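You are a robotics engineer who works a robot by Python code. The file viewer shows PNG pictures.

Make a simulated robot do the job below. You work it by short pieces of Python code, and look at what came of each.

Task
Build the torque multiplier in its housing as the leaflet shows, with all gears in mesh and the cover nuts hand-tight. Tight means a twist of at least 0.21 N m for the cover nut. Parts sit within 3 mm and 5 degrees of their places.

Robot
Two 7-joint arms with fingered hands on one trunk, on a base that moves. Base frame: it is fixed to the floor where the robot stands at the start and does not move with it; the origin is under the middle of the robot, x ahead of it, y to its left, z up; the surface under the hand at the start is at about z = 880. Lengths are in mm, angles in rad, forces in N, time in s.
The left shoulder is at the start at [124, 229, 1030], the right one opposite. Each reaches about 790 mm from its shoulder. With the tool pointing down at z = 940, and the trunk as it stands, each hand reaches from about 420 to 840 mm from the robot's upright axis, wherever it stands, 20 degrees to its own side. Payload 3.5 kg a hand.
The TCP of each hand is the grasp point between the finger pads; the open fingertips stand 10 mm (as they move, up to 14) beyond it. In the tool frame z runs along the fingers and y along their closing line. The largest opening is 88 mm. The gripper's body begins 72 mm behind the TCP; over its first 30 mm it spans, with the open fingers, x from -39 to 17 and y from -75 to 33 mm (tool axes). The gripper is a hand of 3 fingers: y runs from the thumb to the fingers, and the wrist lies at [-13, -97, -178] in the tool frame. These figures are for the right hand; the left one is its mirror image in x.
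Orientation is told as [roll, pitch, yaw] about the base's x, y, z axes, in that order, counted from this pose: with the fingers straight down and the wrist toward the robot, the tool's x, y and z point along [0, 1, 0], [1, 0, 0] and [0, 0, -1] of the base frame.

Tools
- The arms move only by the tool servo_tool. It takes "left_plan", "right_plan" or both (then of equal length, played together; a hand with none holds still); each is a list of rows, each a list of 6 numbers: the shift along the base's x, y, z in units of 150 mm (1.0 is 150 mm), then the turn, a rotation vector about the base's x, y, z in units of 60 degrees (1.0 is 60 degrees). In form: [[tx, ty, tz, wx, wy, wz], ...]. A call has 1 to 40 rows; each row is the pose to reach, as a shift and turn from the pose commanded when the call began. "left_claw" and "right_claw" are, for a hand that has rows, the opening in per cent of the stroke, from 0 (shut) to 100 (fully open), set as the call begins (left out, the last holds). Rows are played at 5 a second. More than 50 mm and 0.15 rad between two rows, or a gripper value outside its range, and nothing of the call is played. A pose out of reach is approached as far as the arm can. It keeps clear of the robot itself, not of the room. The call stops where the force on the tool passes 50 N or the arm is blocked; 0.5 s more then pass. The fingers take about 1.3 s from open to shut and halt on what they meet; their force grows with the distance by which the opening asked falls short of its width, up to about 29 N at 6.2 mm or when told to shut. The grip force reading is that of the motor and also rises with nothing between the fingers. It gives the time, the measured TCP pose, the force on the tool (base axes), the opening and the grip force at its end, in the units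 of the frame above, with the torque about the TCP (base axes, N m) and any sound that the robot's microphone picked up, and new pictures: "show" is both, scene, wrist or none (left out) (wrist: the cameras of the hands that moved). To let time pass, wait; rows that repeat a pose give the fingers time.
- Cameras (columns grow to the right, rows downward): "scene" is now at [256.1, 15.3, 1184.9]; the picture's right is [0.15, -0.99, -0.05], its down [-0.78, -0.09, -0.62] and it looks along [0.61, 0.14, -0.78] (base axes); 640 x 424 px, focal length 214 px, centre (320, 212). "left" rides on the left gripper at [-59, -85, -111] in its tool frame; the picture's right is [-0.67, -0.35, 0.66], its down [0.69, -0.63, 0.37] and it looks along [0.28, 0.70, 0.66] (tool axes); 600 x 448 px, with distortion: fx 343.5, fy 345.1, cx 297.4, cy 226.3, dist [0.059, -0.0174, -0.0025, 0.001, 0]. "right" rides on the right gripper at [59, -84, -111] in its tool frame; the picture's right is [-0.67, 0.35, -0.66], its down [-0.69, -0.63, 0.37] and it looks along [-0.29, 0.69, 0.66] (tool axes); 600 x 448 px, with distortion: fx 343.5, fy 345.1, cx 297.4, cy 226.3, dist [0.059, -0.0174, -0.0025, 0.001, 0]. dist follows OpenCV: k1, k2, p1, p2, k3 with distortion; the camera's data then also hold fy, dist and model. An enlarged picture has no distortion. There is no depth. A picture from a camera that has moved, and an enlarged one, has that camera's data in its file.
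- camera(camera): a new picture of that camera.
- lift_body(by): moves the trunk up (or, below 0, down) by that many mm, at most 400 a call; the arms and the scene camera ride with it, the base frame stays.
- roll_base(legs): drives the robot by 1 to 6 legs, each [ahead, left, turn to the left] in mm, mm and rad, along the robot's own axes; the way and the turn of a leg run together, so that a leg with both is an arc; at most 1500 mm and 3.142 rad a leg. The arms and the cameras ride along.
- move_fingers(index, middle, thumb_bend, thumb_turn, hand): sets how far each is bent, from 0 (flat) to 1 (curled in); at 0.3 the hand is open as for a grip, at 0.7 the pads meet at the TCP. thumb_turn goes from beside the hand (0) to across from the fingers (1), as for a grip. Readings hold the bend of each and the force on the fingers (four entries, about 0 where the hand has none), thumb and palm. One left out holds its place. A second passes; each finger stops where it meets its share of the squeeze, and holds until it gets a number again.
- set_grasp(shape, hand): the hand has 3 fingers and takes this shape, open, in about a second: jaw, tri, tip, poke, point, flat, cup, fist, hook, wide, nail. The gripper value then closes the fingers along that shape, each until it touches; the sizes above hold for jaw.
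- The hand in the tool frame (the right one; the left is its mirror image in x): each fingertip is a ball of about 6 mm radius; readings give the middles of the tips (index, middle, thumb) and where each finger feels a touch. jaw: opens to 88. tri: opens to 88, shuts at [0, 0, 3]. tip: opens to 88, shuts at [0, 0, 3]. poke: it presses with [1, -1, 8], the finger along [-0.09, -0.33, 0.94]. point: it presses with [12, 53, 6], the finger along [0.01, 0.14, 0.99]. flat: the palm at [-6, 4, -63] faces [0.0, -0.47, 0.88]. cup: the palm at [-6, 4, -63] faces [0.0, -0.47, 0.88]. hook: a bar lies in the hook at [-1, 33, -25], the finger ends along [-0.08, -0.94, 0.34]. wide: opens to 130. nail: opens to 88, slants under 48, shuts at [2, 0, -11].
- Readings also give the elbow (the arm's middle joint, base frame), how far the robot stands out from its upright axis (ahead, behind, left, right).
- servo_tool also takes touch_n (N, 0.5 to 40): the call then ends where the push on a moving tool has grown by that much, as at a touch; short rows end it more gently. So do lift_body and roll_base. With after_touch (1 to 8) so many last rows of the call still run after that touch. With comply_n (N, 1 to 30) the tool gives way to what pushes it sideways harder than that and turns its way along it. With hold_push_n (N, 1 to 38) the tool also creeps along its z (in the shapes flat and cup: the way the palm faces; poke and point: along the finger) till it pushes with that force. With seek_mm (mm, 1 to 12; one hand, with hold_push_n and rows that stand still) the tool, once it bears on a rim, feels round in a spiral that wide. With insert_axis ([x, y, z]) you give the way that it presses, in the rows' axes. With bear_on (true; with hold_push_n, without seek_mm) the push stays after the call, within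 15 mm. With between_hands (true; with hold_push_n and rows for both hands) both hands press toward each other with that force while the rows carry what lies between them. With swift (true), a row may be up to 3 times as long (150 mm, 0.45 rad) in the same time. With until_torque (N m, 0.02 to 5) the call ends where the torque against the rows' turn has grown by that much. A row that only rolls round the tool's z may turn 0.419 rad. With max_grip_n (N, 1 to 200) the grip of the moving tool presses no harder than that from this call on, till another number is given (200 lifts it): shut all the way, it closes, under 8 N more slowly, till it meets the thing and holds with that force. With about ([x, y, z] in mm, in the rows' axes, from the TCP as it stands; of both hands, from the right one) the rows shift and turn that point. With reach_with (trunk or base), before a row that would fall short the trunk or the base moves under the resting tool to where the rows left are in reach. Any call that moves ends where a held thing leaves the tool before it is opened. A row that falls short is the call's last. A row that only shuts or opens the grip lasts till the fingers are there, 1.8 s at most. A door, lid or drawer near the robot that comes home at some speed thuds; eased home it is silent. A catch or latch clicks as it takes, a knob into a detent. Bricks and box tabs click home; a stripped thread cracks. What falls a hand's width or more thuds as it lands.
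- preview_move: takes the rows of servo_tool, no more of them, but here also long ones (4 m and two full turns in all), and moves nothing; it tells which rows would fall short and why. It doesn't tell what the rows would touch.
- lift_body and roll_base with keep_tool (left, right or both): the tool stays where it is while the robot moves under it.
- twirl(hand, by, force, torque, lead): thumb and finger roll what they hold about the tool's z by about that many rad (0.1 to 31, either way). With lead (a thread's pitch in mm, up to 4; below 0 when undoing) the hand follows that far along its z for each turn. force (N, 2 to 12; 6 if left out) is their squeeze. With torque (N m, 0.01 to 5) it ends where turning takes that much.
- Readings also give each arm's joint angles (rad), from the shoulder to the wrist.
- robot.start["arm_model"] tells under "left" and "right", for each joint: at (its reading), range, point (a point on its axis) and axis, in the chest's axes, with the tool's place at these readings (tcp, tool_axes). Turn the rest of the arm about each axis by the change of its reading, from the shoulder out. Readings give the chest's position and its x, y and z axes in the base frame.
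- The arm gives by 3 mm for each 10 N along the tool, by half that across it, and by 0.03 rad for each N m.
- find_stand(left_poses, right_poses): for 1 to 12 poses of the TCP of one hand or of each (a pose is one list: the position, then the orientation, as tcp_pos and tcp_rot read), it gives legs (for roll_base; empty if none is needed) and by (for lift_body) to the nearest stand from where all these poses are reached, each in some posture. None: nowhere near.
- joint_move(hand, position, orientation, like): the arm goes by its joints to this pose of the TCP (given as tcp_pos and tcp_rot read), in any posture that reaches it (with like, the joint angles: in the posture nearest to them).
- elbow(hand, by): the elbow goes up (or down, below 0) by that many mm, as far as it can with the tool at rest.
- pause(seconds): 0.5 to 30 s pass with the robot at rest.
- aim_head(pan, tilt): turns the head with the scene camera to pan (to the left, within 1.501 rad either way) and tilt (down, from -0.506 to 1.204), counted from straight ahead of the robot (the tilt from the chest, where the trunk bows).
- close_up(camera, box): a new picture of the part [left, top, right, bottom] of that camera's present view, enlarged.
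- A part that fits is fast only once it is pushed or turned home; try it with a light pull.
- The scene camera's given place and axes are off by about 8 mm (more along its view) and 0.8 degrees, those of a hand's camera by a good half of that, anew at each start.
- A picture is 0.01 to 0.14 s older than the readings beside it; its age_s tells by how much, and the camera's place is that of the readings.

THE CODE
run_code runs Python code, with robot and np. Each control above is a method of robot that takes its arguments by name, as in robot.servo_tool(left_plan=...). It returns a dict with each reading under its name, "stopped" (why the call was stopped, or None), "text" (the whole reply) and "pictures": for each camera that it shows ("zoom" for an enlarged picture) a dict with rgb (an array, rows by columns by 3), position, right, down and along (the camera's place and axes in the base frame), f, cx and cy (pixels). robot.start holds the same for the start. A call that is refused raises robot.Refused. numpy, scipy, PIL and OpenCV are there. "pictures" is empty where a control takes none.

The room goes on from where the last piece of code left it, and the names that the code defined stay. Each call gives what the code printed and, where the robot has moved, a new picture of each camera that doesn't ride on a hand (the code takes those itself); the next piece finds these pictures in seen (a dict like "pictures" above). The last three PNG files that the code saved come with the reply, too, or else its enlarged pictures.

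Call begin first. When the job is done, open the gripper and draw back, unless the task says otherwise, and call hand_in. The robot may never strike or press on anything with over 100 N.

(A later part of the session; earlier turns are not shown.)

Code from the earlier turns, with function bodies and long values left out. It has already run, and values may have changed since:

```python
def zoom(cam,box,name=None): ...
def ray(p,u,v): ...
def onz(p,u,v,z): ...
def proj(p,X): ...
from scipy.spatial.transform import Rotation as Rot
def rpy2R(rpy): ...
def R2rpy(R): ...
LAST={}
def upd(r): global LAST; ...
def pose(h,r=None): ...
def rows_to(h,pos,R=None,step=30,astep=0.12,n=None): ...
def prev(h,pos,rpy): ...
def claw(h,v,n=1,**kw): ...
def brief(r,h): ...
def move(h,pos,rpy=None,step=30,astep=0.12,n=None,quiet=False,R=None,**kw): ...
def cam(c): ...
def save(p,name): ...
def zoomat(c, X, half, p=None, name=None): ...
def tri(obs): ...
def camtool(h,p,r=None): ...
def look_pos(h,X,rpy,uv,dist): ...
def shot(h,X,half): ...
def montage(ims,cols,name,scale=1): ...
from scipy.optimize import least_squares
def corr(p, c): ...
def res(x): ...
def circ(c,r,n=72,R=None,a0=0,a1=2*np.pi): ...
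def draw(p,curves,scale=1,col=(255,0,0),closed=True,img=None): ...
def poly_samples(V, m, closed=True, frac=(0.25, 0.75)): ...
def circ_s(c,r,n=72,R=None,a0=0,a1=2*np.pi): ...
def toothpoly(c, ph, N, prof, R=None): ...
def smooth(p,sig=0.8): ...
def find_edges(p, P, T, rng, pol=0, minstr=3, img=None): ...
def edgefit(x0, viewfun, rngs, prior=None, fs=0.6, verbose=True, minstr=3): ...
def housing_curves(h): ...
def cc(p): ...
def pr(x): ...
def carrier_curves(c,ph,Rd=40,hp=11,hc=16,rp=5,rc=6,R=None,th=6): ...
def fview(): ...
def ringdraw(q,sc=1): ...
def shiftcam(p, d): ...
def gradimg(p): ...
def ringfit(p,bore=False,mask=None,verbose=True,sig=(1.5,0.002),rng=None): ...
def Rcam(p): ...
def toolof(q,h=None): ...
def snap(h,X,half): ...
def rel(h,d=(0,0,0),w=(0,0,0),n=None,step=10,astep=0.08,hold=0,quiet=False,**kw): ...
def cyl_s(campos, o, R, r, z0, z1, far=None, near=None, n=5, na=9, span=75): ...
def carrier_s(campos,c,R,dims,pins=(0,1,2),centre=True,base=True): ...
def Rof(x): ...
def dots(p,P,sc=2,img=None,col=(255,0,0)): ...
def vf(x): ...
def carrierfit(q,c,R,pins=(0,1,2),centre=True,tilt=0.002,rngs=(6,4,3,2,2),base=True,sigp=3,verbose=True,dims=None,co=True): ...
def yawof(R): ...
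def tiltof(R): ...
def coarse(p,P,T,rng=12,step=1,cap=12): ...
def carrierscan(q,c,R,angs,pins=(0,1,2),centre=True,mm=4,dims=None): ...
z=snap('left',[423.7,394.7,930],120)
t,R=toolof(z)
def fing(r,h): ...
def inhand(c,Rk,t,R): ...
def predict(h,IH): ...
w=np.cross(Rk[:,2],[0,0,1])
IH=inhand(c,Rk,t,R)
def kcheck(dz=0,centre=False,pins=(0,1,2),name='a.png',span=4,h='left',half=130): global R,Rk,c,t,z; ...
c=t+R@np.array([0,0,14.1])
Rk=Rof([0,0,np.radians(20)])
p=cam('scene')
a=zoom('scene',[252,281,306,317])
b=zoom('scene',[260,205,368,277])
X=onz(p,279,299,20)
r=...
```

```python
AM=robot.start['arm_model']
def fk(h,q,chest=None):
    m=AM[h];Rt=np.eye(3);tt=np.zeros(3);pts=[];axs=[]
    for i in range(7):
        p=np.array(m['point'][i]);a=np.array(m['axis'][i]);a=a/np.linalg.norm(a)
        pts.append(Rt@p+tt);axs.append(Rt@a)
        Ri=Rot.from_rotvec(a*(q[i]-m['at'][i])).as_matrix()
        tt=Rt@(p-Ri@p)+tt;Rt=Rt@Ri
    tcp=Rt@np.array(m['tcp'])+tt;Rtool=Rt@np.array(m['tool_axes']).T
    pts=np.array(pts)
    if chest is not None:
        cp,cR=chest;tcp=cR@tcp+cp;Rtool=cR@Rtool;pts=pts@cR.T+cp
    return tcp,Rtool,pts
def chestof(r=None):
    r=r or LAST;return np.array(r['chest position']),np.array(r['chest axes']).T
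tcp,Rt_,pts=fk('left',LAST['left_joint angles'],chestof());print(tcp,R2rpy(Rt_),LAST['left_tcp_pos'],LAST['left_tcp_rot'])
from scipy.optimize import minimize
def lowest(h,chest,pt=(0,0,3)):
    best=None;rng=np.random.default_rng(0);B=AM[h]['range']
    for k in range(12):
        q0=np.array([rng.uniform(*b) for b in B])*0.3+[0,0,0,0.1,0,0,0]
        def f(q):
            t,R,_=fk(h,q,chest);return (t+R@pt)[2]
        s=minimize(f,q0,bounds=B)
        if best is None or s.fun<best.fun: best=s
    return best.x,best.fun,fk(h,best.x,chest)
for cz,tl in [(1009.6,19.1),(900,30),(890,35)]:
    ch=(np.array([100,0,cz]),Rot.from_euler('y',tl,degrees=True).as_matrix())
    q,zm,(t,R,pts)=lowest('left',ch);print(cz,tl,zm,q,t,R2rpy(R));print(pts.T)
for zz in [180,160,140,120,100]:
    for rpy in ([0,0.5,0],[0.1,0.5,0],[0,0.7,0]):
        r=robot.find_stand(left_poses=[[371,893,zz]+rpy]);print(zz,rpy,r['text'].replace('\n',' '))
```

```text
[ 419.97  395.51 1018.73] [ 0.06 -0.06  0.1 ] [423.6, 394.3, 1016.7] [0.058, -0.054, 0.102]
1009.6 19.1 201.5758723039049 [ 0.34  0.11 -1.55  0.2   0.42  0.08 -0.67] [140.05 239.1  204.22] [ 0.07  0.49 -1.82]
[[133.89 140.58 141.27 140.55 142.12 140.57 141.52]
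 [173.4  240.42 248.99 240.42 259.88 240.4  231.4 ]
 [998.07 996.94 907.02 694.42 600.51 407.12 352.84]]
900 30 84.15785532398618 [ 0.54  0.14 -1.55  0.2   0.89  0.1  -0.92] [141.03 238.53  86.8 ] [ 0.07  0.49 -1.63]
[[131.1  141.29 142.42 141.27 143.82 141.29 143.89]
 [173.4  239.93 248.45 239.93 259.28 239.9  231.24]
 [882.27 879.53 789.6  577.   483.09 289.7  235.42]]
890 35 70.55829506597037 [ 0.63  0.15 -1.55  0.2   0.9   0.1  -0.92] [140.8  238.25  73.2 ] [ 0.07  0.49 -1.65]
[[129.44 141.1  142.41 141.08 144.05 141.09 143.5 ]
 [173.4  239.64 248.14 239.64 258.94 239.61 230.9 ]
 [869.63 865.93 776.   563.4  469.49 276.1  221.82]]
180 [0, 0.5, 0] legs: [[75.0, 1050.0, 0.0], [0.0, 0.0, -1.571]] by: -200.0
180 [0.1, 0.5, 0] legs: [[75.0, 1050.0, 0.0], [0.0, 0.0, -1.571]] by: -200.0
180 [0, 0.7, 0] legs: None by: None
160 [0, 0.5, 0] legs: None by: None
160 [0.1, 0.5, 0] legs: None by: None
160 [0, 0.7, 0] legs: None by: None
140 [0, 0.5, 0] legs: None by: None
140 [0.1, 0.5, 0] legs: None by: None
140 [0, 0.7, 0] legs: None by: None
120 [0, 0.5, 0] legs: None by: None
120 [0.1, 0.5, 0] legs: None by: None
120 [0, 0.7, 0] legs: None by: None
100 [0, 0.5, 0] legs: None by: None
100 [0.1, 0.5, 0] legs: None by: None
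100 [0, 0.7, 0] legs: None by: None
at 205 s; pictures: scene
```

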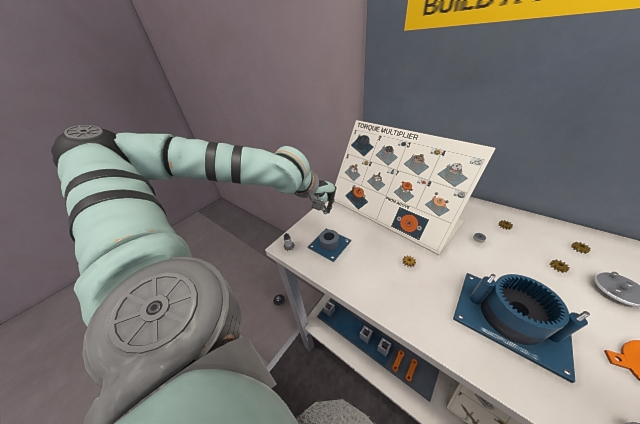

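```python
claw('left',50,2,max_grip_n=200)
move('left',[430,300,1150],[0,0,0.1])
r=upd(robot.roll_base(legs=[[-350,0,0]]));print(r['stopped'],r['robot x, y, heading'],r['stands out'])
ims=[]
for pan,tilt in [(1.4,0.5),(0.5,0.6),(-0.5,0.6),(-1.4,0.5)]:
    r=upd(robot.aim_head(pan=pan,tilt=tilt)); ims.append(r['pictures']['scene'])
ROOM=ims
montage(ims,2,'a.png',1.4)
```

```text
left t 208.7 pos [429.7, 301.8, 1148.4] rot [-0.001, 0.004, 0.099] F [-0.3, 0.2, -0.4] M [-0.01, -0.02, 0.02] w 41.9 gf 0.1 stop None
None [-354.0, -0.7, 0.003] [543.0, 244.0, 581.0, 539.0]
at 218 s; pictures: scene, a.png
```

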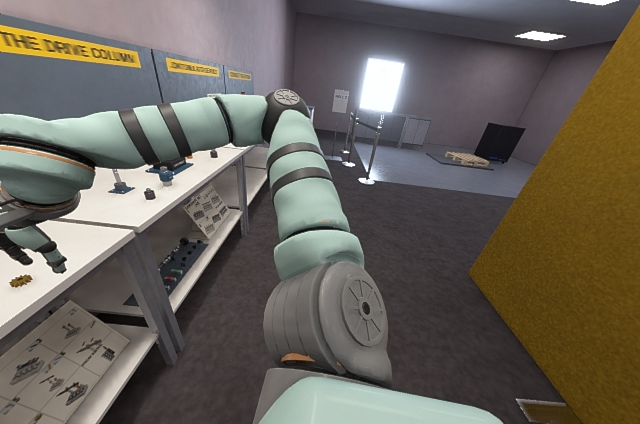

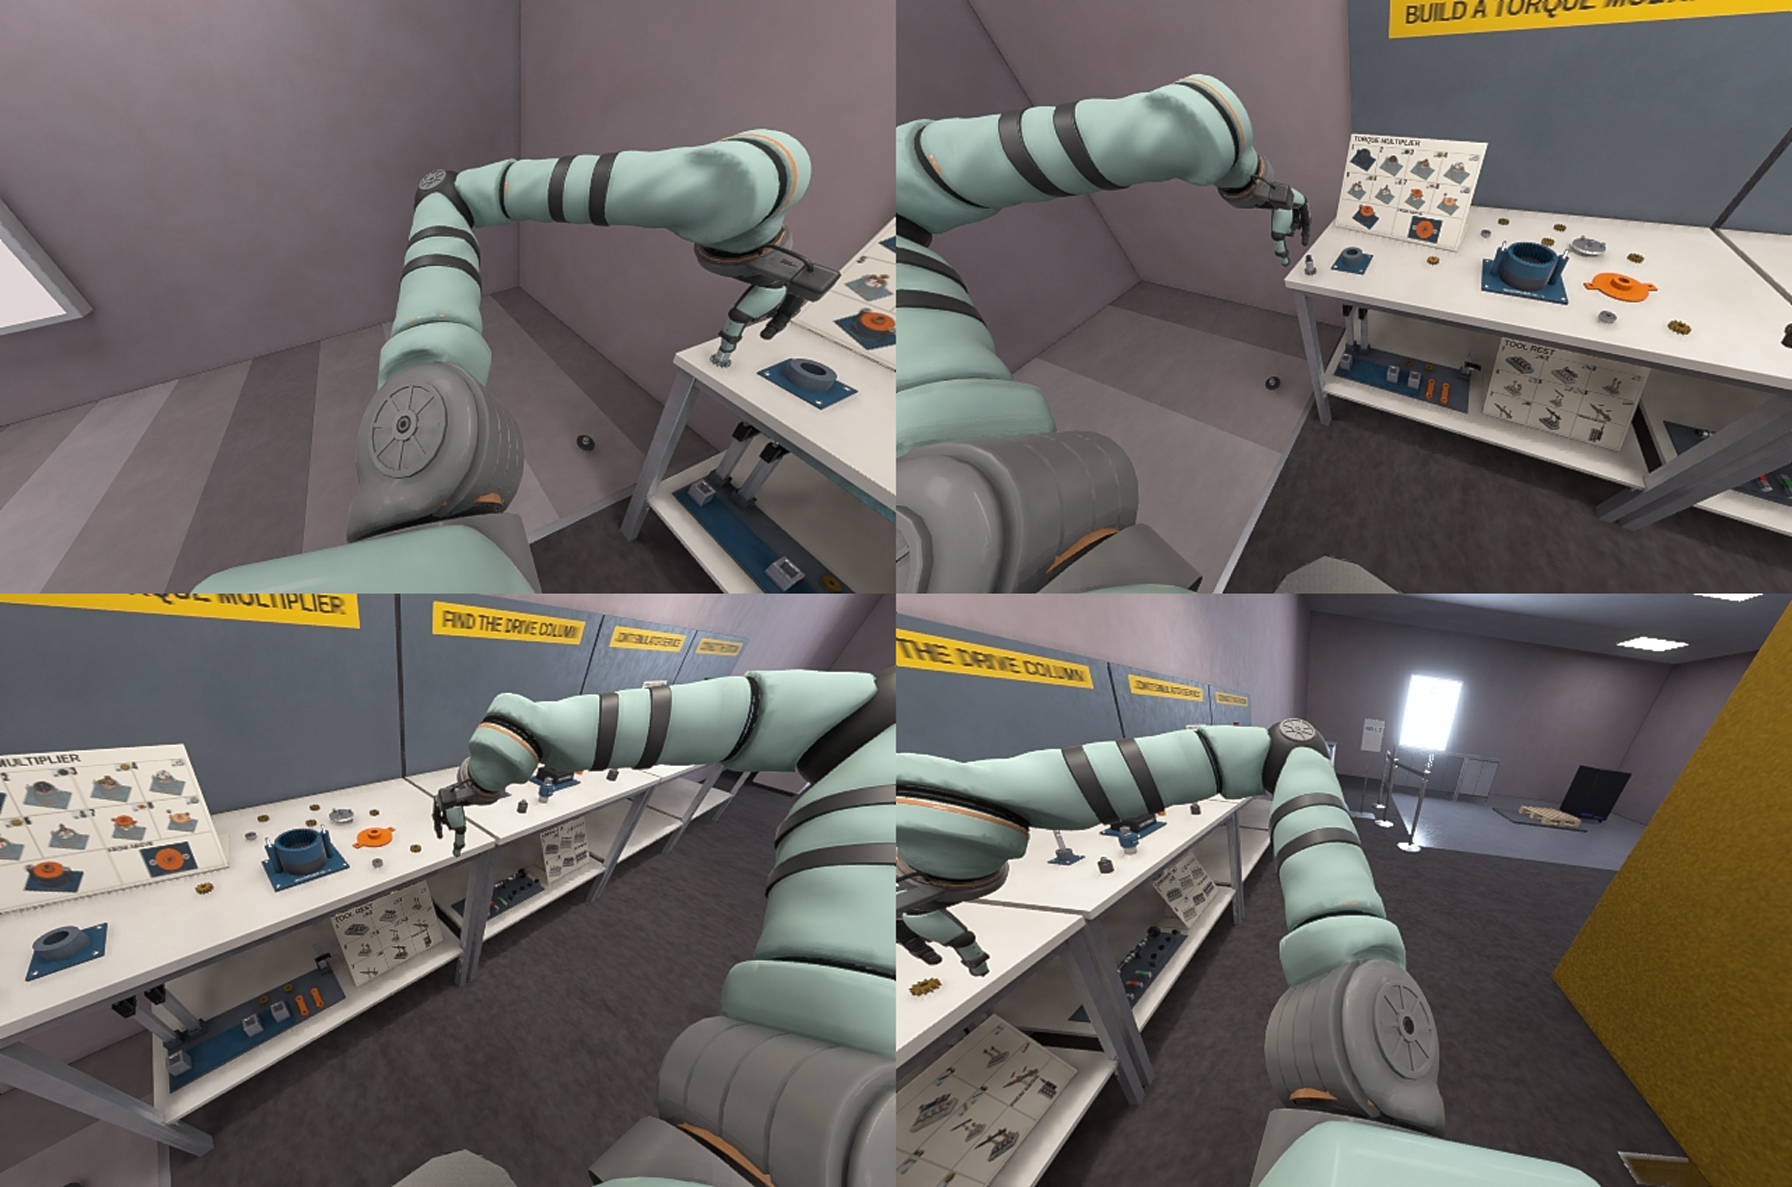

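```python
p=ROOM[3]
print('partition',onz(p,469,273,0),onz(p,575,412,0))
p=ROOM[0]
print('carrier',onz(p,586/1.4,442/1.4,20),'corner',onz(p,518/1.4,287/1.4,0),'leftwall',onz(p,10/1.4,425/1.4,0),'leg',onz(p,630/1.4,538/1.4,0))
p=ROOM[1]
print('carrier',onz(p,(1272-896)/1.4,383/1.4,20),'leg',onz(p,(1326-896)/1.4,421/1.4,0),'tape',onz(p,(1225-896)/1.4,585/1.4,0),onz(p,(1310-896)/1.4,410/1.4,0))
r=upd(robot.aim_head(pan=1.5,tilt=0.9));p=r['pictures']['scene']
a=zoom('scene',[0,0,640,424])
upd(robot.aim_head(pan=0.3,tilt=0.9))
b=zoomat('scene',[450,330,330],100)
save(b,'a.png')
```

```text
partition [-1643.44 -1908.87     0.  ] [-1782.6   -858.99     0.  ]
carrier [362.88 894.98  20.  ] corner [ 640.08 2478.35   -0.  ] leftwall [-3136.66  1937.1      0.  ] leg [313.57 522.63   0.  ]
carrier [371.25 888.67  20.  ] leg [329.32 529.58   0.  ] tape [-321.89  538.21    0.  ] [341.94 630.     0.  ]
at 222 s; pictures: scene, a.png
```

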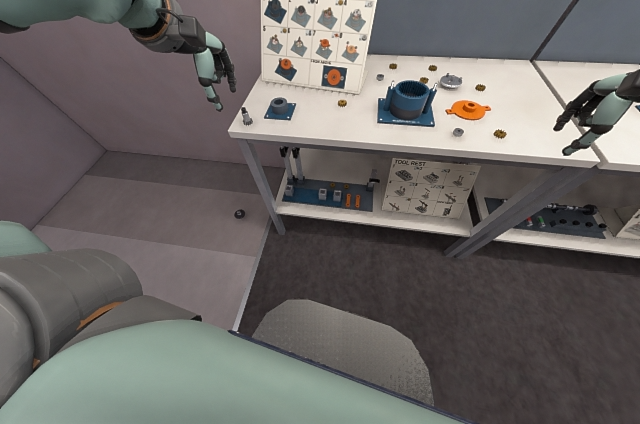

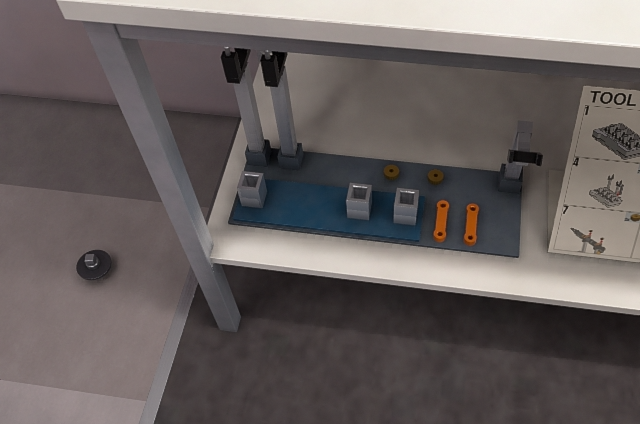

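```python
r=upd(robot.roll_base(legs=[[0,1100,0]]));print(r['stopped'],r['robot x, y, heading'],r['stands out'])
r=upd(robot.lift_body(by=-400));print(r['text'])
r=upd(robot.aim_head(pan=-0.2,tilt=0.6))
```

```text
None [-364.2, 1108.9, 0.011] [545.0, 243.0, 579.0, 539.0]
clock: 231.9
left_tcp_pos: [62.6, 1417.0, 906.7]
left_tcp_rot: [0.004, 0.008, 0.11]
left_force: [-0.1, -0.9, -0.2]
left_moment: [-0.03, 0.01, 0.0]
left_gripper_width: 41.9
left_gripper_force: 0.0
left_shape: tip
left_bend: [0.49, 0.93, 0.51, 1.0]
left_finger forces: [0.0, 0.1, 0.1, 0.1, 0.0, 0.1]
left_fingertips: [[-0.3, 28.5, 2.4], [7.5, -2.4, -39.1], [0.1, -28.1, 4.2]]
left_joint angles: [1.653, 2.374, -0.412, 2.405, 2.457, -1.539, 1.356]
left_elbow: [-251.7, 1593.0, 1026.2]
right_tcp_pos: [138.7, 855.7, 877.2]
right_tcp_rot: [-0.006, -0.003, 0.015]
right_force: [0.1, 0.6, 0.0]
right_moment: [0.01, -0.02, 0.01]
right_gripper_width: 43.8
right_gripper_force: 0.0
right_shape: tip
right_bend: [0.49, 0.93, 0.5, 1.0]
right_finger forces: [0.1, 0.0, 0.1, 0.1, 0.1, 0.0]
right_fingertips: [[-0.5, 27.8, 2.7], [-7.3, -3.0, -40.2], [0.8, -29.5, 2.3]]
right_joint angles: [2.155, 1.861, -0.956, 2.365, -2.068, 1.805, -2.63]
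right_elbow: [-96.8, 603.6, 973.5]
right hand out of reach, approached as far as the arm can: row 1
trunk travel left (down, up): [0.0, 455.0]
robot x, y, heading: [-364.3, 1108.7, 0.011]
stands out: [544.0, 253.0, 565.0, 577.0]
chest position: [-237.1, 1111.5, 885.5]
chest axes: [[0.8576, 0.0121, -0.5142], [-0.0142, 0.9999, -0.0001], [0.5142, 0.0074, 0.8576]]
head pan, tilt: [0.302, 0.902]
at 233 s; pictures: scene
```

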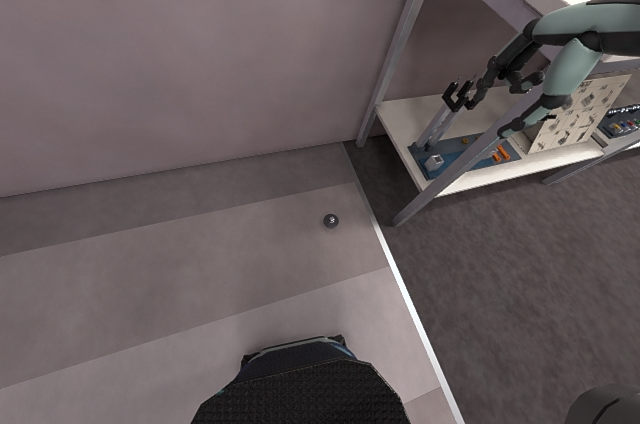

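```python
W=np.array([13,-97,-178.])
tcp,Rt_,pts=fk('left',LAST['left_joint angles']);print('wrist in tool',Rt_.T@(pts[5]-tcp),Rt_.T@(pts[6]-tcp))
upd(robot.set_grasp(shape='jaw',hand='left'))
FT=[]
for b in [0,0.05,0.1,0.15,0.2,0.25,0.3,0.4,0.5,0.6,0.7]:
    r=upd(robot.move_fingers(index=b,middle=b,thumb_bend=min(b,0.5),hand='left'))
    r=upd(robot.pause(seconds=0.5))
    T=np.array(r['left_fingertips']);FT.append((b,T));print(b,T.tolist(),np.linalg.norm(T-W,axis=1),r['left_bend'])
for tb,tt in [(0.6,1),(0.7,1),(0.8,1),(0.9,1),(1.0,1),(0.7,0.7),(0.5,0.7),(0.9,0.7)]:
    r=upd(robot.move_fingers(index=0.2,middle=0.2,thumb_bend=tb,thumb_turn=tt,hand='left'))
    r=upd(robot.pause(seconds=0.5))
    T=np.array(r['left_fingertips']);print(tb,tt,T[2],np.linalg.norm(T[2]-W),r['left_bend'])
```

```text
wrist in tool [  12.69  -96.92 -177.78] [  12.73  -63.77 -133.87]
0 [[-9.9, 82.1, -20.5], [8.5, 89.2, -16.5], [0.5, -63.0, -5.3]] [239.6  246.52 176.46] [0.0, 0.0, 0.07, 0.97]
0.05 [[-9.5, 77.0, -16.6], [8.9, 83.7, -10.7], [1.5, -61.9, -4.0]] [238.4  246.29 177.88] [0.04, 0.05, 0.13, 0.97]
0.1 [[-7.9, 71.9, -10.8], [9.2, 77.5, -6.3], [2.1, -60.8, -4.3]] [238.58 244.84 177.77] [0.09, 0.1, 0.15, 0.97]
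0.15 [[-6.5, 66.9, -7.5], [8.7, 71.7, -2.5], [0.4, -59.8, -3.0]] [237.31 243.47 179.35] [0.14, 0.15, 0.18, 0.98]
0.2 [[-5.8, 61.1, -3.2], [8.4, 64.8, 0.6], [1.4, -56.8, -0.5]] [236.44 241.04 182.36] [0.2, 0.19, 0.19, 0.98]
0.25 [[-5.2, 54.9, 0.3], [8.7, 56.3, 2.2], [0.4, -53.9, 0.0]] [234.94 236.63 183.58] [0.26, 0.25, 0.22, 0.98]
0.3 [[-4.4, 48.8, 1.7], [8.9, 50.5, 3.3], [-0.7, -49.7, 1.0]] [232.06 233.76 185.65] [0.31, 0.3, 0.29, 0.97]
0.4 [[-5.8, 38.8, 3.2], [8.1, 38.4, 3.4], [-1.7, -40.2, 2.9]] [227.22 226.41 190.18] [0.4, 0.4, 0.4, 0.98]
0.5 [[-4.8, 28.0, 2.9], [9.0, 29.6, 3.0], [-3.1, -29.6, 3.4]] [220.61 220.92 194.19] [0.5, 0.49, 0.49, 0.98]
0.6 [[-4.9, 17.0, 2.7], [8.8, 17.8, 2.9], [-3.1, -29.6, 3.4]] [214.4  214.29 194.19] [0.6, 0.6, 0.49, 0.98]
0.7 [[-4.5, 6.5, 3.2], [9.1, 6.1, 3.3], [-3.1, -29.6, 3.4]] [209.41 208.6  194.19] [0.69, 0.7, 0.55, 0.98]
0.6 1 [  0.1 -18.    3.7] 198.55049735520683 [0.2, 0.2, 0.61, 1.0]
0.7 1 [ 0.6 -6.8  3.2] 202.7886584599839 [0.2, 0.2, 0.73, 1.0]
0.8 1 [-7.1  6.  -2.3] 204.65458704851937 [0.2, 0.2, 0.89, 0.8]
0.9 1 [-25.9  13.   -9.4] 205.0345580627812 [0.2, 0.2, 0.96, 0.53]
1.0 1 [-26.4  32.2 -35.6] 196.27215798477377 [0.2, 0.2, 1.0, 0.3]
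0.7 0.7 [-52.6  -6.9 -11.6] 200.27563506327974 [0.2, 0.2, 0.74, 0.33]
0.5 0.7 [-41.1 -30.4  -4.2] 193.8267525394779 [0.2, 0.2, 0.35, 0.67]
0.9 0.7 [-26.9  21.7 -17.4] 203.65181069659067 [0.2, 0.2, 1.0, 0.44]
at 265 s; pictures: scene
```

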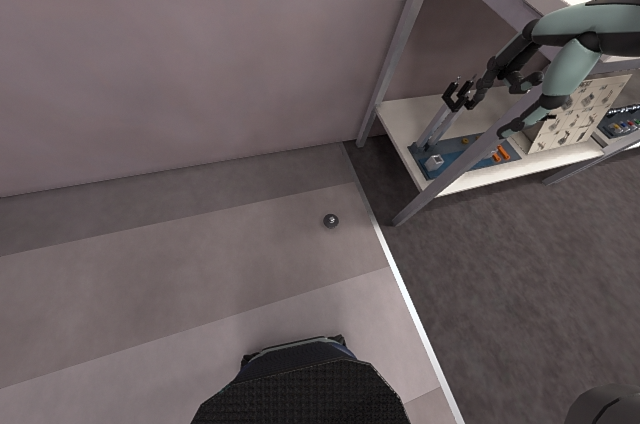

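```python
upd(robot.set_grasp(shape='jaw',hand='left'))
def basepose(r=None):
    x,y,a=(r or LAST)['robot x, y, heading'];return np.array([x,y,0.]),Rot.from_euler('z',a).as_matrix()
def b2w(p): o,Rb=basepose();return o+Rb@np.array(p,float)
def w2b(p): o,Rb=basepose();return (np.array(p,float)-o)@Rb
def ik(h,pos,R,q0=None,wq=1.0,pt=(0,0,0)):
    B=np.array(AM[h]['range']);ch=chestof();q0=np.array(LAST[h+'_joint angles'] if q0 is None else q0)
    def f(q):
        t,Rt,_=fk(h,q,ch)
        return np.r_[t+Rt@pt-pos,200*Rot.from_matrix(Rt@R.T).as_rotvec(),wq*(q-q0)]
    s=least_squares(f,np.clip(q0,B[:,0]+.03,B[:,1]-.03),bounds=(B[:,0]+.02,B[:,1]-.02))
    return s.x,np.linalg.norm(s.fun[:3]),np.linalg.norm(s.fun[3:6])/200
q,zm,(t,R,pts)=lowest('left',chestof());print(zm,q,w2b(t),w2b(pts).T)
for yaw in [0,-0.8,-1.57,0.8]:
    q,e1,e2=ik('left',b2w([200,450,300]),rpy2R([0,0.3,yaw]),[0.5,0.4,-0.5,1.0,0.3,0,0]);print(yaw,q,e1,e2,w2b(fk('left',q,chestof())[2][3]))
print(prev('left',b2w([350,450,500]),[0,0.3,0]))
print(prev('left',b2w([200,450,300]),[0,0.3,0]))
```

```text
67.33195697387826 [ 0.55  0.14 -1.55  0.2   0.9   0.1  -0.92] [168.6  240.32  69.97] [[158.56 168.84 169.97 168.83 171.4  168.86 171.45]
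 [175.19 241.69 250.22 241.7  261.06 241.68 233.02]
 [865.63 862.71 772.78 560.18 466.27 272.88 218.6 ]]
0 [-0.36  0.88 -0.16  1.69  0.66 -0.37  0.37] 0.008121784728672064 2.974688345281112e-05 [  1.32 468.01 737.87]
-0.8 [-0.04  1.32 -0.79  1.64  0.44  0.01  0.15] 0.005824415116700196 2.1458309718107e-05 [119.65 528.86 776.01]
-1.57 [ 0.51  1.44 -1.49  1.64  0.04  0.12  0.02] 0.007381284122852358 9.107895819696842e-05 [208.28 530.82 782.84]
0.8 [-0.32  0.29  0.29  1.77  0.56 -0.85  0.78] 0.00961738465899683 5.711996872380207e-05 [-49.99 332.3  664.69]
left hand would fall short: row 2, 3, 4, 5, 6, 7, 8, 9 (row 2: joint 2, 4 at its end (1 is at the shoulder); short by 46.0 mm and 0.035 rad; another posture of the arm reaches the last pose; with reach_with the robot looks for a place from which the rows are in reach)
left fingertips at the last pose, as now bent (base frame): [[24.0, 1558.0, 483.0], [27.0, 1572.0, 482.0], [-68.0, 1563.0, 513.0]]
left hand would fall short: row 1, 2, 3, 4, 5, 6, 7, 8, 9, 10, 11, 12, 13, 14 (row 1: joint 2, 4 at its end (1 is at the shoulder); short by 10.0 mm and 0.0 rad; another posture of the arm reaches the last pose; with reach_with the robot looks for a place from which the rows are in reach)
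left fingertips at the last pose, as now bent (base frame): [[-126.0, 1556.0, 283.0], [-123.0, 1570.0, 282.0], [-218.0, 1562.0, 313.0]]
at 268 s; pictures: scene
```

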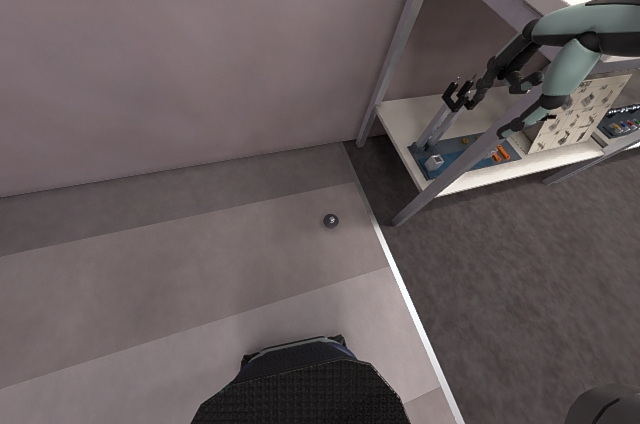

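```python
def jmove(h,pos,rpy,like=None):
    kw={} if like is None else dict(like=[float(v) for v in like])
    r=upd(robot.joint_move(hand=h,position=[float(v) for v in pos],orientation=[float(v) for v in rpy],**kw))
    brief(r,h);print('  q',r[h+'_joint angles'],'rel',w2b(r[h+'_tcp_pos']),'chest',r['chest position']);return r
P=b2w([350,480,400]);rpy=[0,0.2,0]
q,e1,e2=ik('left',P,rpy2R(rpy),[0.3,0.6,-0.3,1.2,0.3,0,0]);print(q,e1,e2)
r=jmove('left',P,rpy,q)
upd(robot.aim_head(pan=0.9,tilt=1.0))
save(cam('left'),'a.png');print(LAST['stands out'])
```

```text
[-0.27  1.18  0.    1.86  0.94 -0.56  0.54] 0.008057574141962112 4.015510417159744e-05
left t 273.1 pos [-20.3, 1592.9, 400.0] rot [0.001, 0.196, -0.002] F [-0.3, 1.2, 0.3] M [0.01, -0.02, -0.03] w 81.5 gf 0.0 stop None
  q [-0.274, 1.18, 0.003, 1.859, 0.944, -0.545, 0.524] rel [349.21 480.39 400.  ] chest [-237.6, 1111.3, 886.9]
[545.0, 252.0, 586.0, 577.0]
at 275 s; pictures: scene, a.png
```

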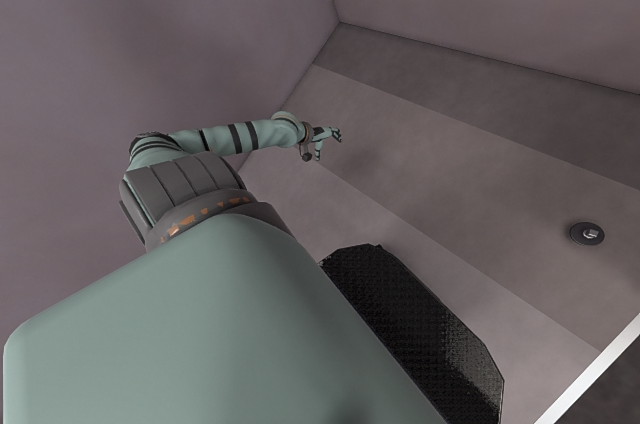

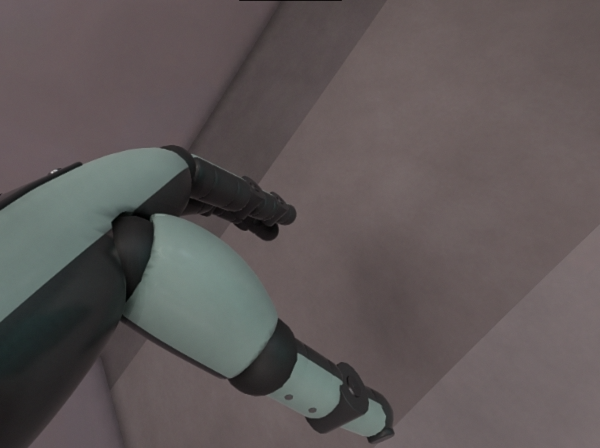

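```python
P=b2w([250,520,420]);rpy=[0,0.0,-1.6]
q,e1,e2=ik('left',P,rpy2R(rpy));print(q,e1,e2)
r=jmove('left',P,rpy,q)
B1=cc(dict(cam('left'),hand='left'))
cs=[]
for x in range(-300,501,100): cs.append(np.array([b2w([x,y,0]) for y in range(0,401,20)]))
for y in range(0,401,100): cs.append(np.array([b2w([x,y,0]) for x in range(-300,501,20)]))
save(draw(B1,cs,2,closed=False),'a.png')
```

```text
[-0.01  1.64 -0.71  1.47 -0.59  1.01  0.15] 0.015349997511127573 0.00014742337204356966
left t 279.1 pos [-118.7, 1632.3, 419.7] rot [0.002, -0.002, -1.599] F [0.0, -0.4, -0.4] M [-0.02, 0.04, 0.01] w 81.5 gf 0.1 stop None
  q [-0.056, 1.672, -0.675, 1.487, -0.553, 1.007, 0.117] rel [251.24 520.87 419.7 ] chest [-235.2, 1111.0, 882.5]
at 279 s; pictures: scene, a.png
```

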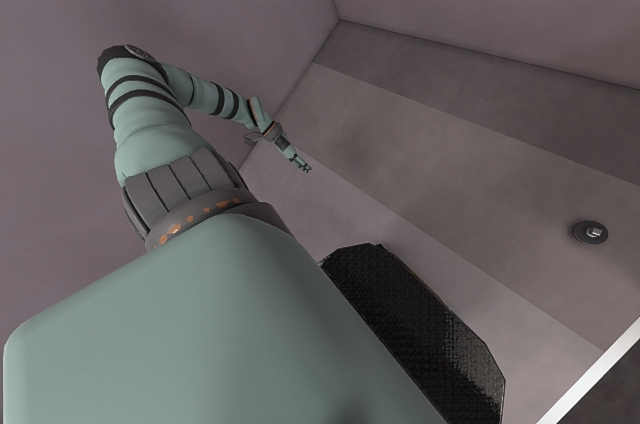

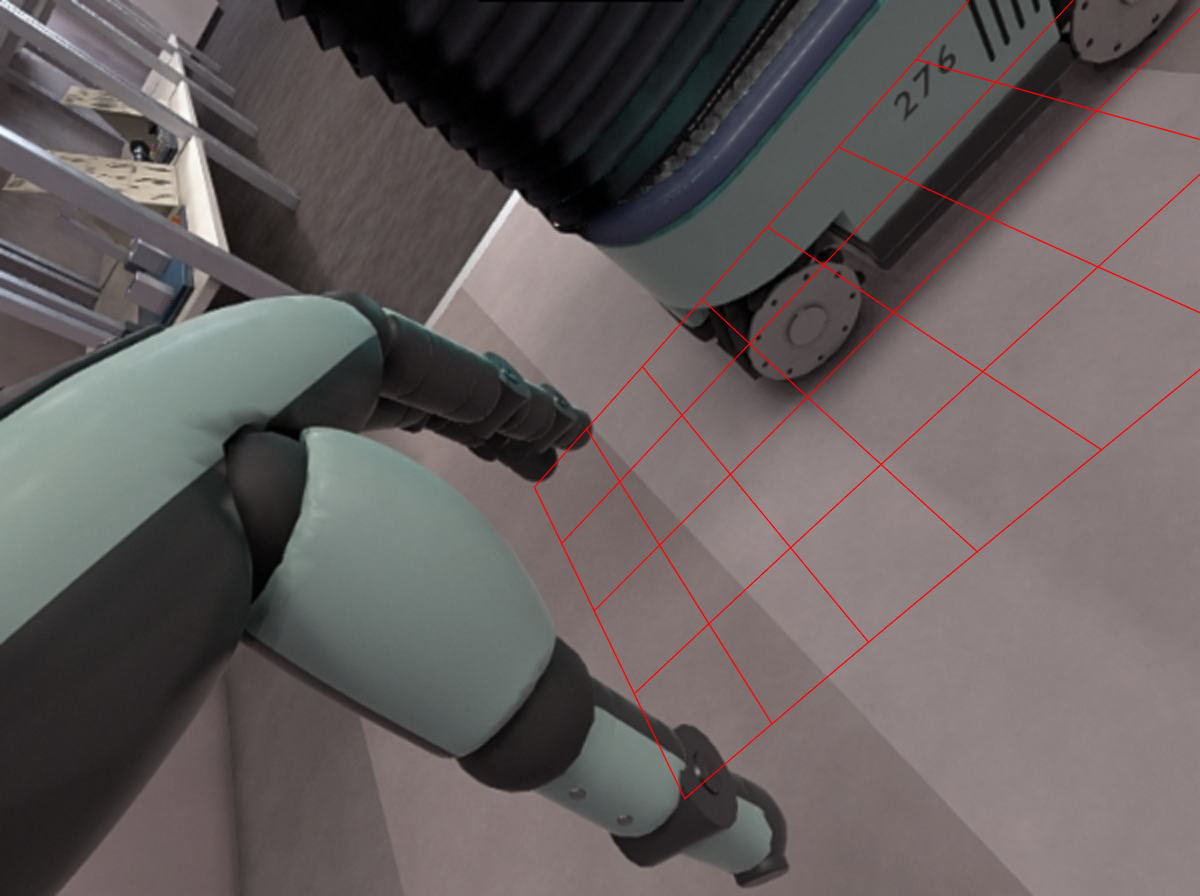

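```python
def Ralong(h,v_tool,yaw,dirw=(0,0,-1)):
    # orientation in which the tool-frame direction v points along dirw, least turn from the pose with that yaw
    R=rpy2R([0,0,yaw]);a=R@(np.array(v_tool,float)/np.linalg.norm(v_tool));b=np.array(dirw,float)/np.linalg.norm(dirw)
    ax=np.cross(a,b);s=np.linalg.norm(ax)
    return Rot.from_rotvec(ax/s*np.arctan2(s,a@b)).as_matrix()@R
WL=np.array([12.7,-96.9,-177.8])
for yaw in [-1.57,-0.8,0,0.8]:
    R=Ralong('left',-WL,yaw)
    for zz in [70]:
        rows=rows_to('left',b2w([190,280,zz]),R,step=12,astep=0.15)
        t=robot.preview_move(left_plan=rows)['text'];print(yaw,zz,len(rows),R2rpy(R),t)
```

```text
-1.57 70 36 [ 0.07  0.5  -1.55] left hand would fall short: row 36 (row 36: the arm is stretched; short by 6.0 mm and 0.0 rad; no clear posture reaches the last pose from here; with reach_with the robot looks for a place from which the rows are in reach)
left fingertips at the last pose, as now bent (base frame): [[-183.0, 1349.0, 44.0], [-169.0, 1347.0, 44.0], [-179.0, 1434.0, 93.0]]
-0.8 70 36 [ 0.07  0.5  -0.78] every row is in reach
left fingertips at the last pose, as now bent (base frame): [[-153.0, 1358.0, 44.0], [-142.0, 1366.0, 44.0], [-210.0, 1421.0, 93.0]]
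0 70 36 [0.07 0.5  0.02] left hand would fall short: row 35, 36 (row 35: the arm would meet the robot's body; short by 4.0 mm and 0.017 rad; no clear posture reaches the last pose from here; with reach_with the robot looks for a place from which the rows are in reach)
left fingertips at the last pose, as now bent (base frame): [[-138.0, 1386.0, 44.0], [-136.0, 1400.0, 44.0], [-223.0, 1389.0, 93.0]]
0.8 70 36 [0.07 0.5  0.82] left hand would fall short: row 35, 36 (row 35: the arm would meet the robot's body; short by 10.0 mm and 0.052 rad; no clear posture reaches the last pose from here; with reach_with the robot looks for a place from which the rows are in reach)
left fingertips at the last pose, as now bent (base frame): [[-147.0, 1416.0, 44.0], [-156.0, 1427.0, 44.0], [-209.0, 1358.0, 93.0]]
at 281 s; pictures: scene
```

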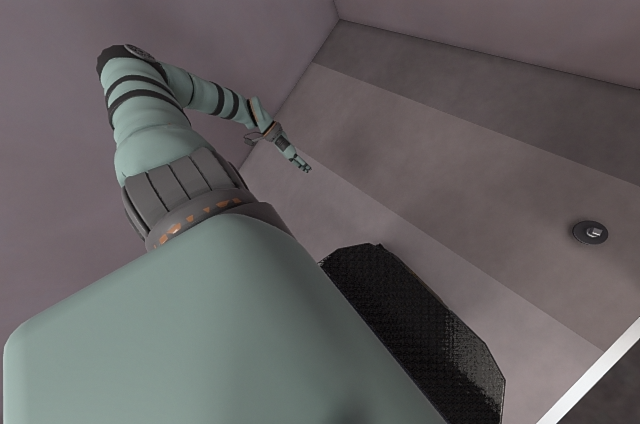

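```python
R=Ralong('left',-WL,-0.8)
r=move('left',b2w([190,290,130]),R=R,step=20)
print(r['left_joint angles'],r['chest position'],w2b(r['left_tcp_pos']))
for zz in [100,80,70,60,50,40]:
    r=move('left',b2w([190,285,zz]),R=R,step=8,touch_n=8)
    r=upd(robot.pause(seconds=1))
    print(zz,r['left_joint angles'],r['chest position'],w2b(r['left_tcp_pos']),r['trunk travel left (down, up)'])
```

```text
left t 287.7 pos [-179.0, 1400.0, 131.8] rot [0.07, 0.5, -0.781] F [0.8, -0.1, 0.0] M [0.01, 0.02, 0.04] w 81.5 gf 0.1 stop None
[0.524, 0.67, -1.459, 1.096, -0.155, -0.494, 1.176] [-235.8, 1111.2, 886.9] [188.39 289.25 131.8 ]
left t 289.4 pos [-176.2, 1395.1, 100.1] rot [0.07, 0.5, -0.783] F [-0.2, 0.5, -0.2] M [-0.02, -0.02, -0.02] w 81.5 gf 0.2 stop None
100 [0.52, 0.511, -1.405, 0.801, -0.304, -0.332, 1.19] [-235.8, 1111.1, 886.9] [191.24 284.11 100.2 ] [0.0, 455.0]
left t 292.0 pos [-178.1, 1395.7, 80.1] rot [0.07, 0.5, -0.783] F [0.0, 0.1, -0.4] M [0.02, 0.01, -0.01] w 81.5 gf 0.1 stop None
80 [0.49, 0.354, -1.199, 0.504, -0.654, -0.143, 1.244] [-235.8, 1111.1, 886.9] [189.35 284.93  80.1 ] [0.0, 455.0]
left t 294.0 pos [-178.4, 1394.8, 73.1] rot [0.072, 0.496, -0.788] F [-0.9, 0.4, 0.3] M [0.01, 0.03, 0.02] w 81.5 gf 0.0 stop None
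['left hand out of reach, approached as far as the arm can: row 2 (row 2: the arm is stretched; short by 5.0 mm and 0.0 rad)']
70 [0.449, 0.229, -0.682, 0.346, -1.154, 0.017, 1.141] [-236.9, 1110.5, 886.0] [189.24 284.04  73.  ] [0.0, 455.0]
left t 295.8 pos [-178.1, 1394.9, 72.8] rot [0.072, 0.495, -0.788] F [-0.2, -0.6, -0.3] M [0.03, -0.02, 0.03] w 81.5 gf 0.0 stop None
['left hand out of reach, approached as far as the arm can: row 1 (row 1: the arm is stretched; short by 6.0 mm and 0.0 rad)']
60 [0.447, 0.199, -0.52, 0.314, -1.187, 0.054, 0.995] [-237.0, 1110.5, 886.3] [189.24 284.14  72.7 ] [0.0, 455.0]
left t 297.5 pos [-178.4, 1395.7, 71.3] rot [0.072, 0.495, -0.788] F [-0.4, 0.0, -0.7] M [-0.04, -0.01, 0.02] w 81.5 gf 0.2 stop None
['left hand out of reach, approached as far as the arm can: row 1 (row 1: the arm is stretched; short by 7.0 mm and 0.0 rad)']
50 [0.457, 0.169, -0.37, 0.269, -1.141, 0.089, 0.782] [-236.9, 1110.0, 885.9] [189.35 285.13  71.5 ] [0.0, 455.0]
left t 299.4 pos [-177.9, 1396.0, 71.1] rot [0.072, 0.495, -0.788] F [-0.6, 0.1, -1.1] M [0.0, 0.0, 0.0] w 81.5 gf 0.1 stop None
['left hand out of reach, approached as far as the arm can: row 1 (row 1: the arm is stretched; short by 7.0 mm and 0.0 rad)']
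40 [0.485, 0.134, -0.124, 0.194, -1.161, 0.138, 0.534] [-236.9, 1109.9, 886.0] [189.45 285.13  71.1 ] [0.0, 455.0]
at 300 s; pictures: scene
```

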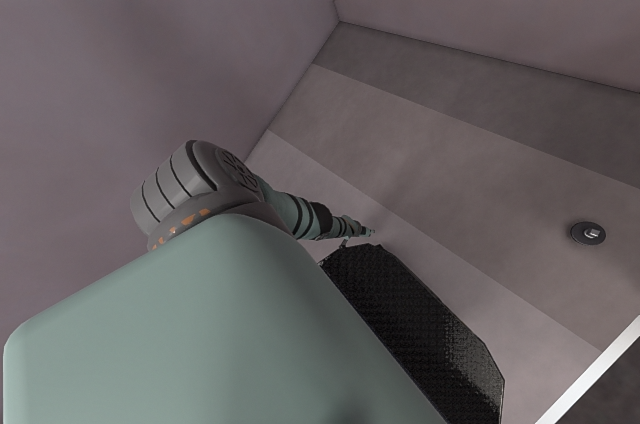

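```python
r=move('left',b2w([200,310,300]),R=Ralong('left',-WL,-0.8),step=15)
print(r['left_joint angles'])
def drive_to(x,y,a=None,**kw):
    o,Rb=basepose();a0=LAST['robot x, y, heading'][2]
    d=(np.array([x,y,0.])-o)@Rb
    legs=[]
    if np.hypot(d[0],d[1])>0.5: legs.append([float(d[0]),float(d[1]),0.])
    if a is not None:
        da=(a-a0+np.pi)%(2*np.pi)-np.pi
        if abs(da)>0.002: legs.append([0.,0.,float(da)])
    r=upd(robot.roll_base(legs=legs,**kw));print('base',r['robot x, y, heading'],r['stopped']);return r
drive_to(-364,1150,-np.pi/2)
drive_to(20,1150)
upd(robot.aim_head(pan=0.8,tilt=0.9))
print(LAST['left_tcp_pos'],LAST['left_tcp_rot'])
save(cam('left'),'a.png')
```

```text
left t 307.1 pos [-169.5, 1419.7, 298.5] rot [0.071, 0.498, -0.783] F [0.8, -0.1, -1.4] M [0.01, 0.0, 0.02] w 81.5 gf 0.1 stop None
[-0.197, 0.738, -0.422, 1.965, 0.469, -0.963, 0.077]
base [-360.9, 1151.3, -1.553] None
base [9.2, 1144.0, -1.561] None
[318.9, 951.4, 299.7] [0.071, 0.497, -2.356]
at 316 s; pictures: scene, a.png
```

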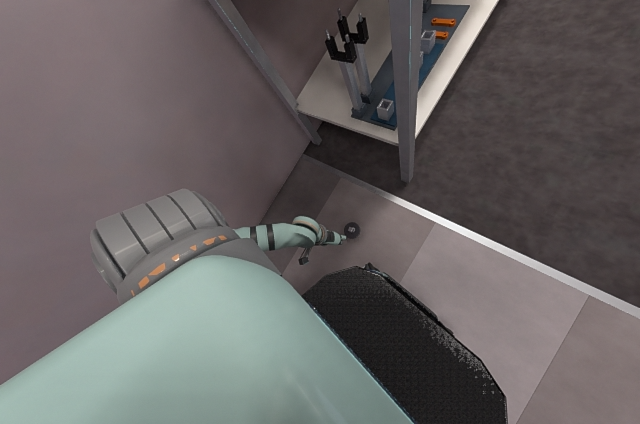

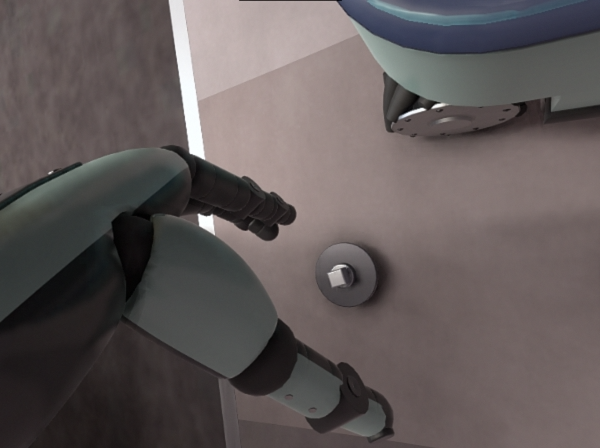

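```python
p=cc(dict(cam('left'),hand='left'))
K=onz(p,346,274,22);print(K,w2b(K))
VF=[snap('left',K,55)]
hd=LAST['robot x, y, heading'][2]
for rpy,uv,d in [([0,0.3,hd-0.8],(440,250),270),([0,0.0,hd-0.3],(420,220),300),([0,0.0,hd-1.6],(420,220),300),([0,-0.3,hd-0.9],(400,180),330)]:
    pos=look_pos('left',K,rpy,uv,d);t=prev('left',pos,rpy).split('\n')[0];print(w2b(pos),t)
    if t.startswith('every'):
        move('left',pos,rpy,step=20);upd(robot.pause(seconds=0.5));VF.append(snap('left',K+[0,0,5],90))
montage(VF,3,'a.png')
```

```text
[358.02 871.97  22.  ] [275.43 346.44  22.  ]
[306.78 378.35 155.84] every row is in reach
left t 320.6 pos [390.5, 840.0, 155.1] rot [0.002, 0.3, -2.357] F [0.7, 0.3, -0.7] M [0.02, -0.04, -0.03] w 81.5 gf 0.0 stop None
[214.57 416.25 162.04] every row is in reach
left t 323.7 pos [429.7, 934.0, 161.7] rot [-0.007, -0.001, -1.865] F [-0.4, -0.1, 0.3] M [0.01, -0.01, 0.01] w 81.5 gf 0.3 stop None
[326.42 423.76 162.04] left hand would fall short: row 5, 6, 7, 8, 9 (row 5: the arm is stretched; short by 6.0 mm and 0.07 rad; no clear posture reaches the last pose from here; it does with the base 141.0 mm ahead and 141.0 to the left; with reach_with the robot looks for a place from which the rows are in reach)
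[221.64 511.31 120.82] left hand would fall short: row 1, 2, 3, 4, 5 (row 1: the arm is stretched; short by 5.0 mm and 0.035 rad; no clear posture reaches the last pose from here; with reach_with the robot looks for a place from which the rows are in reach)
at 325 s; pictures: scene, a.png
```

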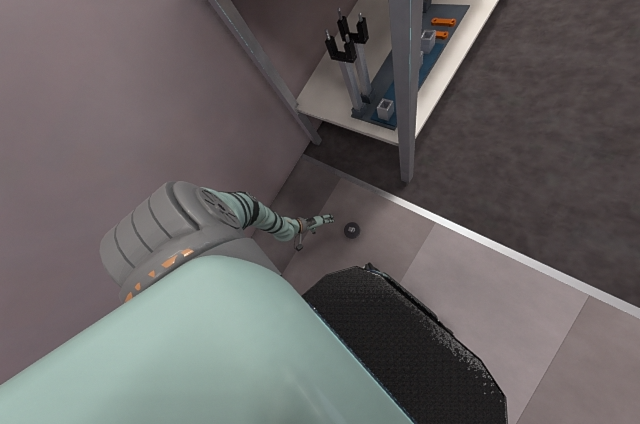

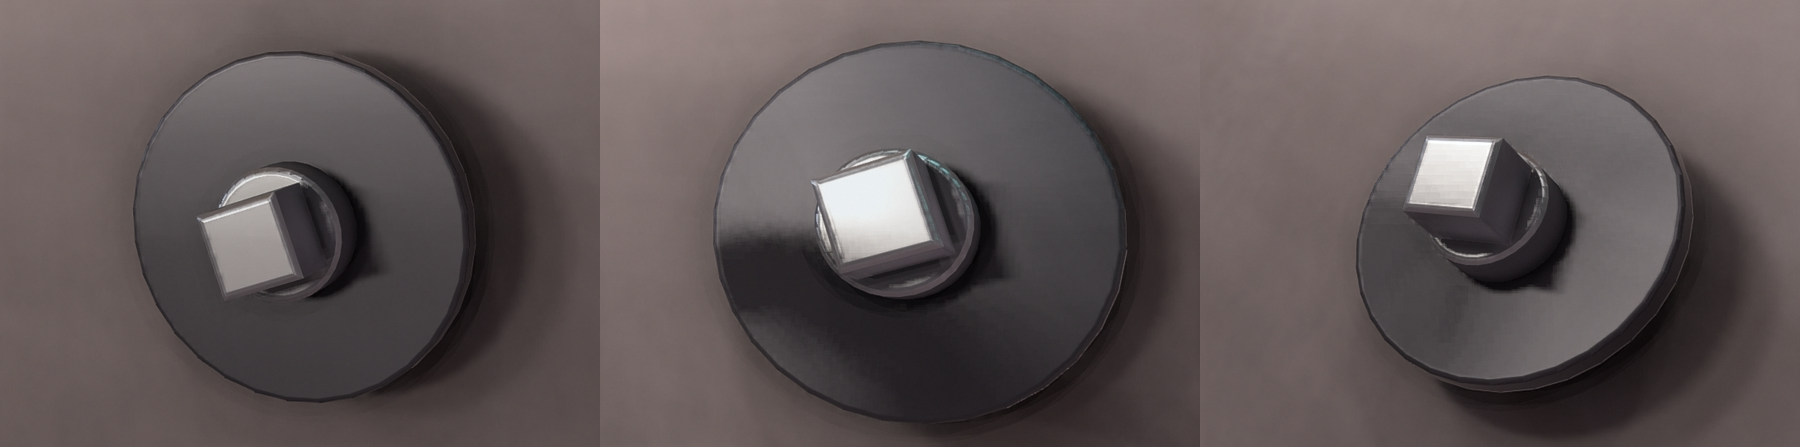

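```python
cor=[[(196,215),(277,190),(303,275),(224,301)],[(210,178),(309,148),(346,246),(243,278)],[(224,135),(304,138),(283,216),(203,210)]]
Q=[]
for k in range(4):
    X,e=tri([(VF[i],*cor[i][k]) for i in range(3)]);print(X,e);Q.append(X)
Q=np.array(Q);print([np.linalg.norm(Q[k]-Q[k-1]) for k in range(4)])
n=np.cross(Q[2]-Q[0],Q[3]-Q[1]);n/=np.linalg.norm(n);n*=np.sign(n[2]);print(n,np.degrees(np.arccos(n[2])))
ex=(Q[1]-Q[0]+Q[2]-Q[3]);ex-=n*(ex@n);ex/=np.linalg.norm(ex);Ru=np.stack([ex,np.cross(n,ex),n],1)
cu=Q.mean(0)-n*32
def under_curves(c,R,L=32,hc=14,rc=14.5):
    sq=np.array([[1,1,0],[-1,1,0],[-1,-1,0],[1,-1,0.]])*9.5
    return [circ(c,40,R=R),circ(c-6*R[:,2],40,R=R),circ(c,rc,R=R),circ(c+hc*R[:,2],rc,R=R),c+(sq+[0,0,L])@R.T,c+(sq+[0,0,hc])@R.T]
montage([draw(v,under_curves(cu,Ru)) for v in VF],3,'a.png')
```

```text
[352.35 859.16  54.06] [0.3, 0.23, 0.21]
[346.02 876.87  52.92] [0.56, 0.47, 0.35]
[363.6  883.37  53.37] [0.24, 0.63, 0.58]
[370.44 865.97  54.44] [0.35, 0.94, 0.65]
[np.float64(19.3288053327047), np.float64(18.838584120113637), np.float64(18.75229935674893), np.float64(18.729674671515284)]
[-0.04  0.05  1.  ] 3.587407326338291
at 325 s; pictures: a.png
```

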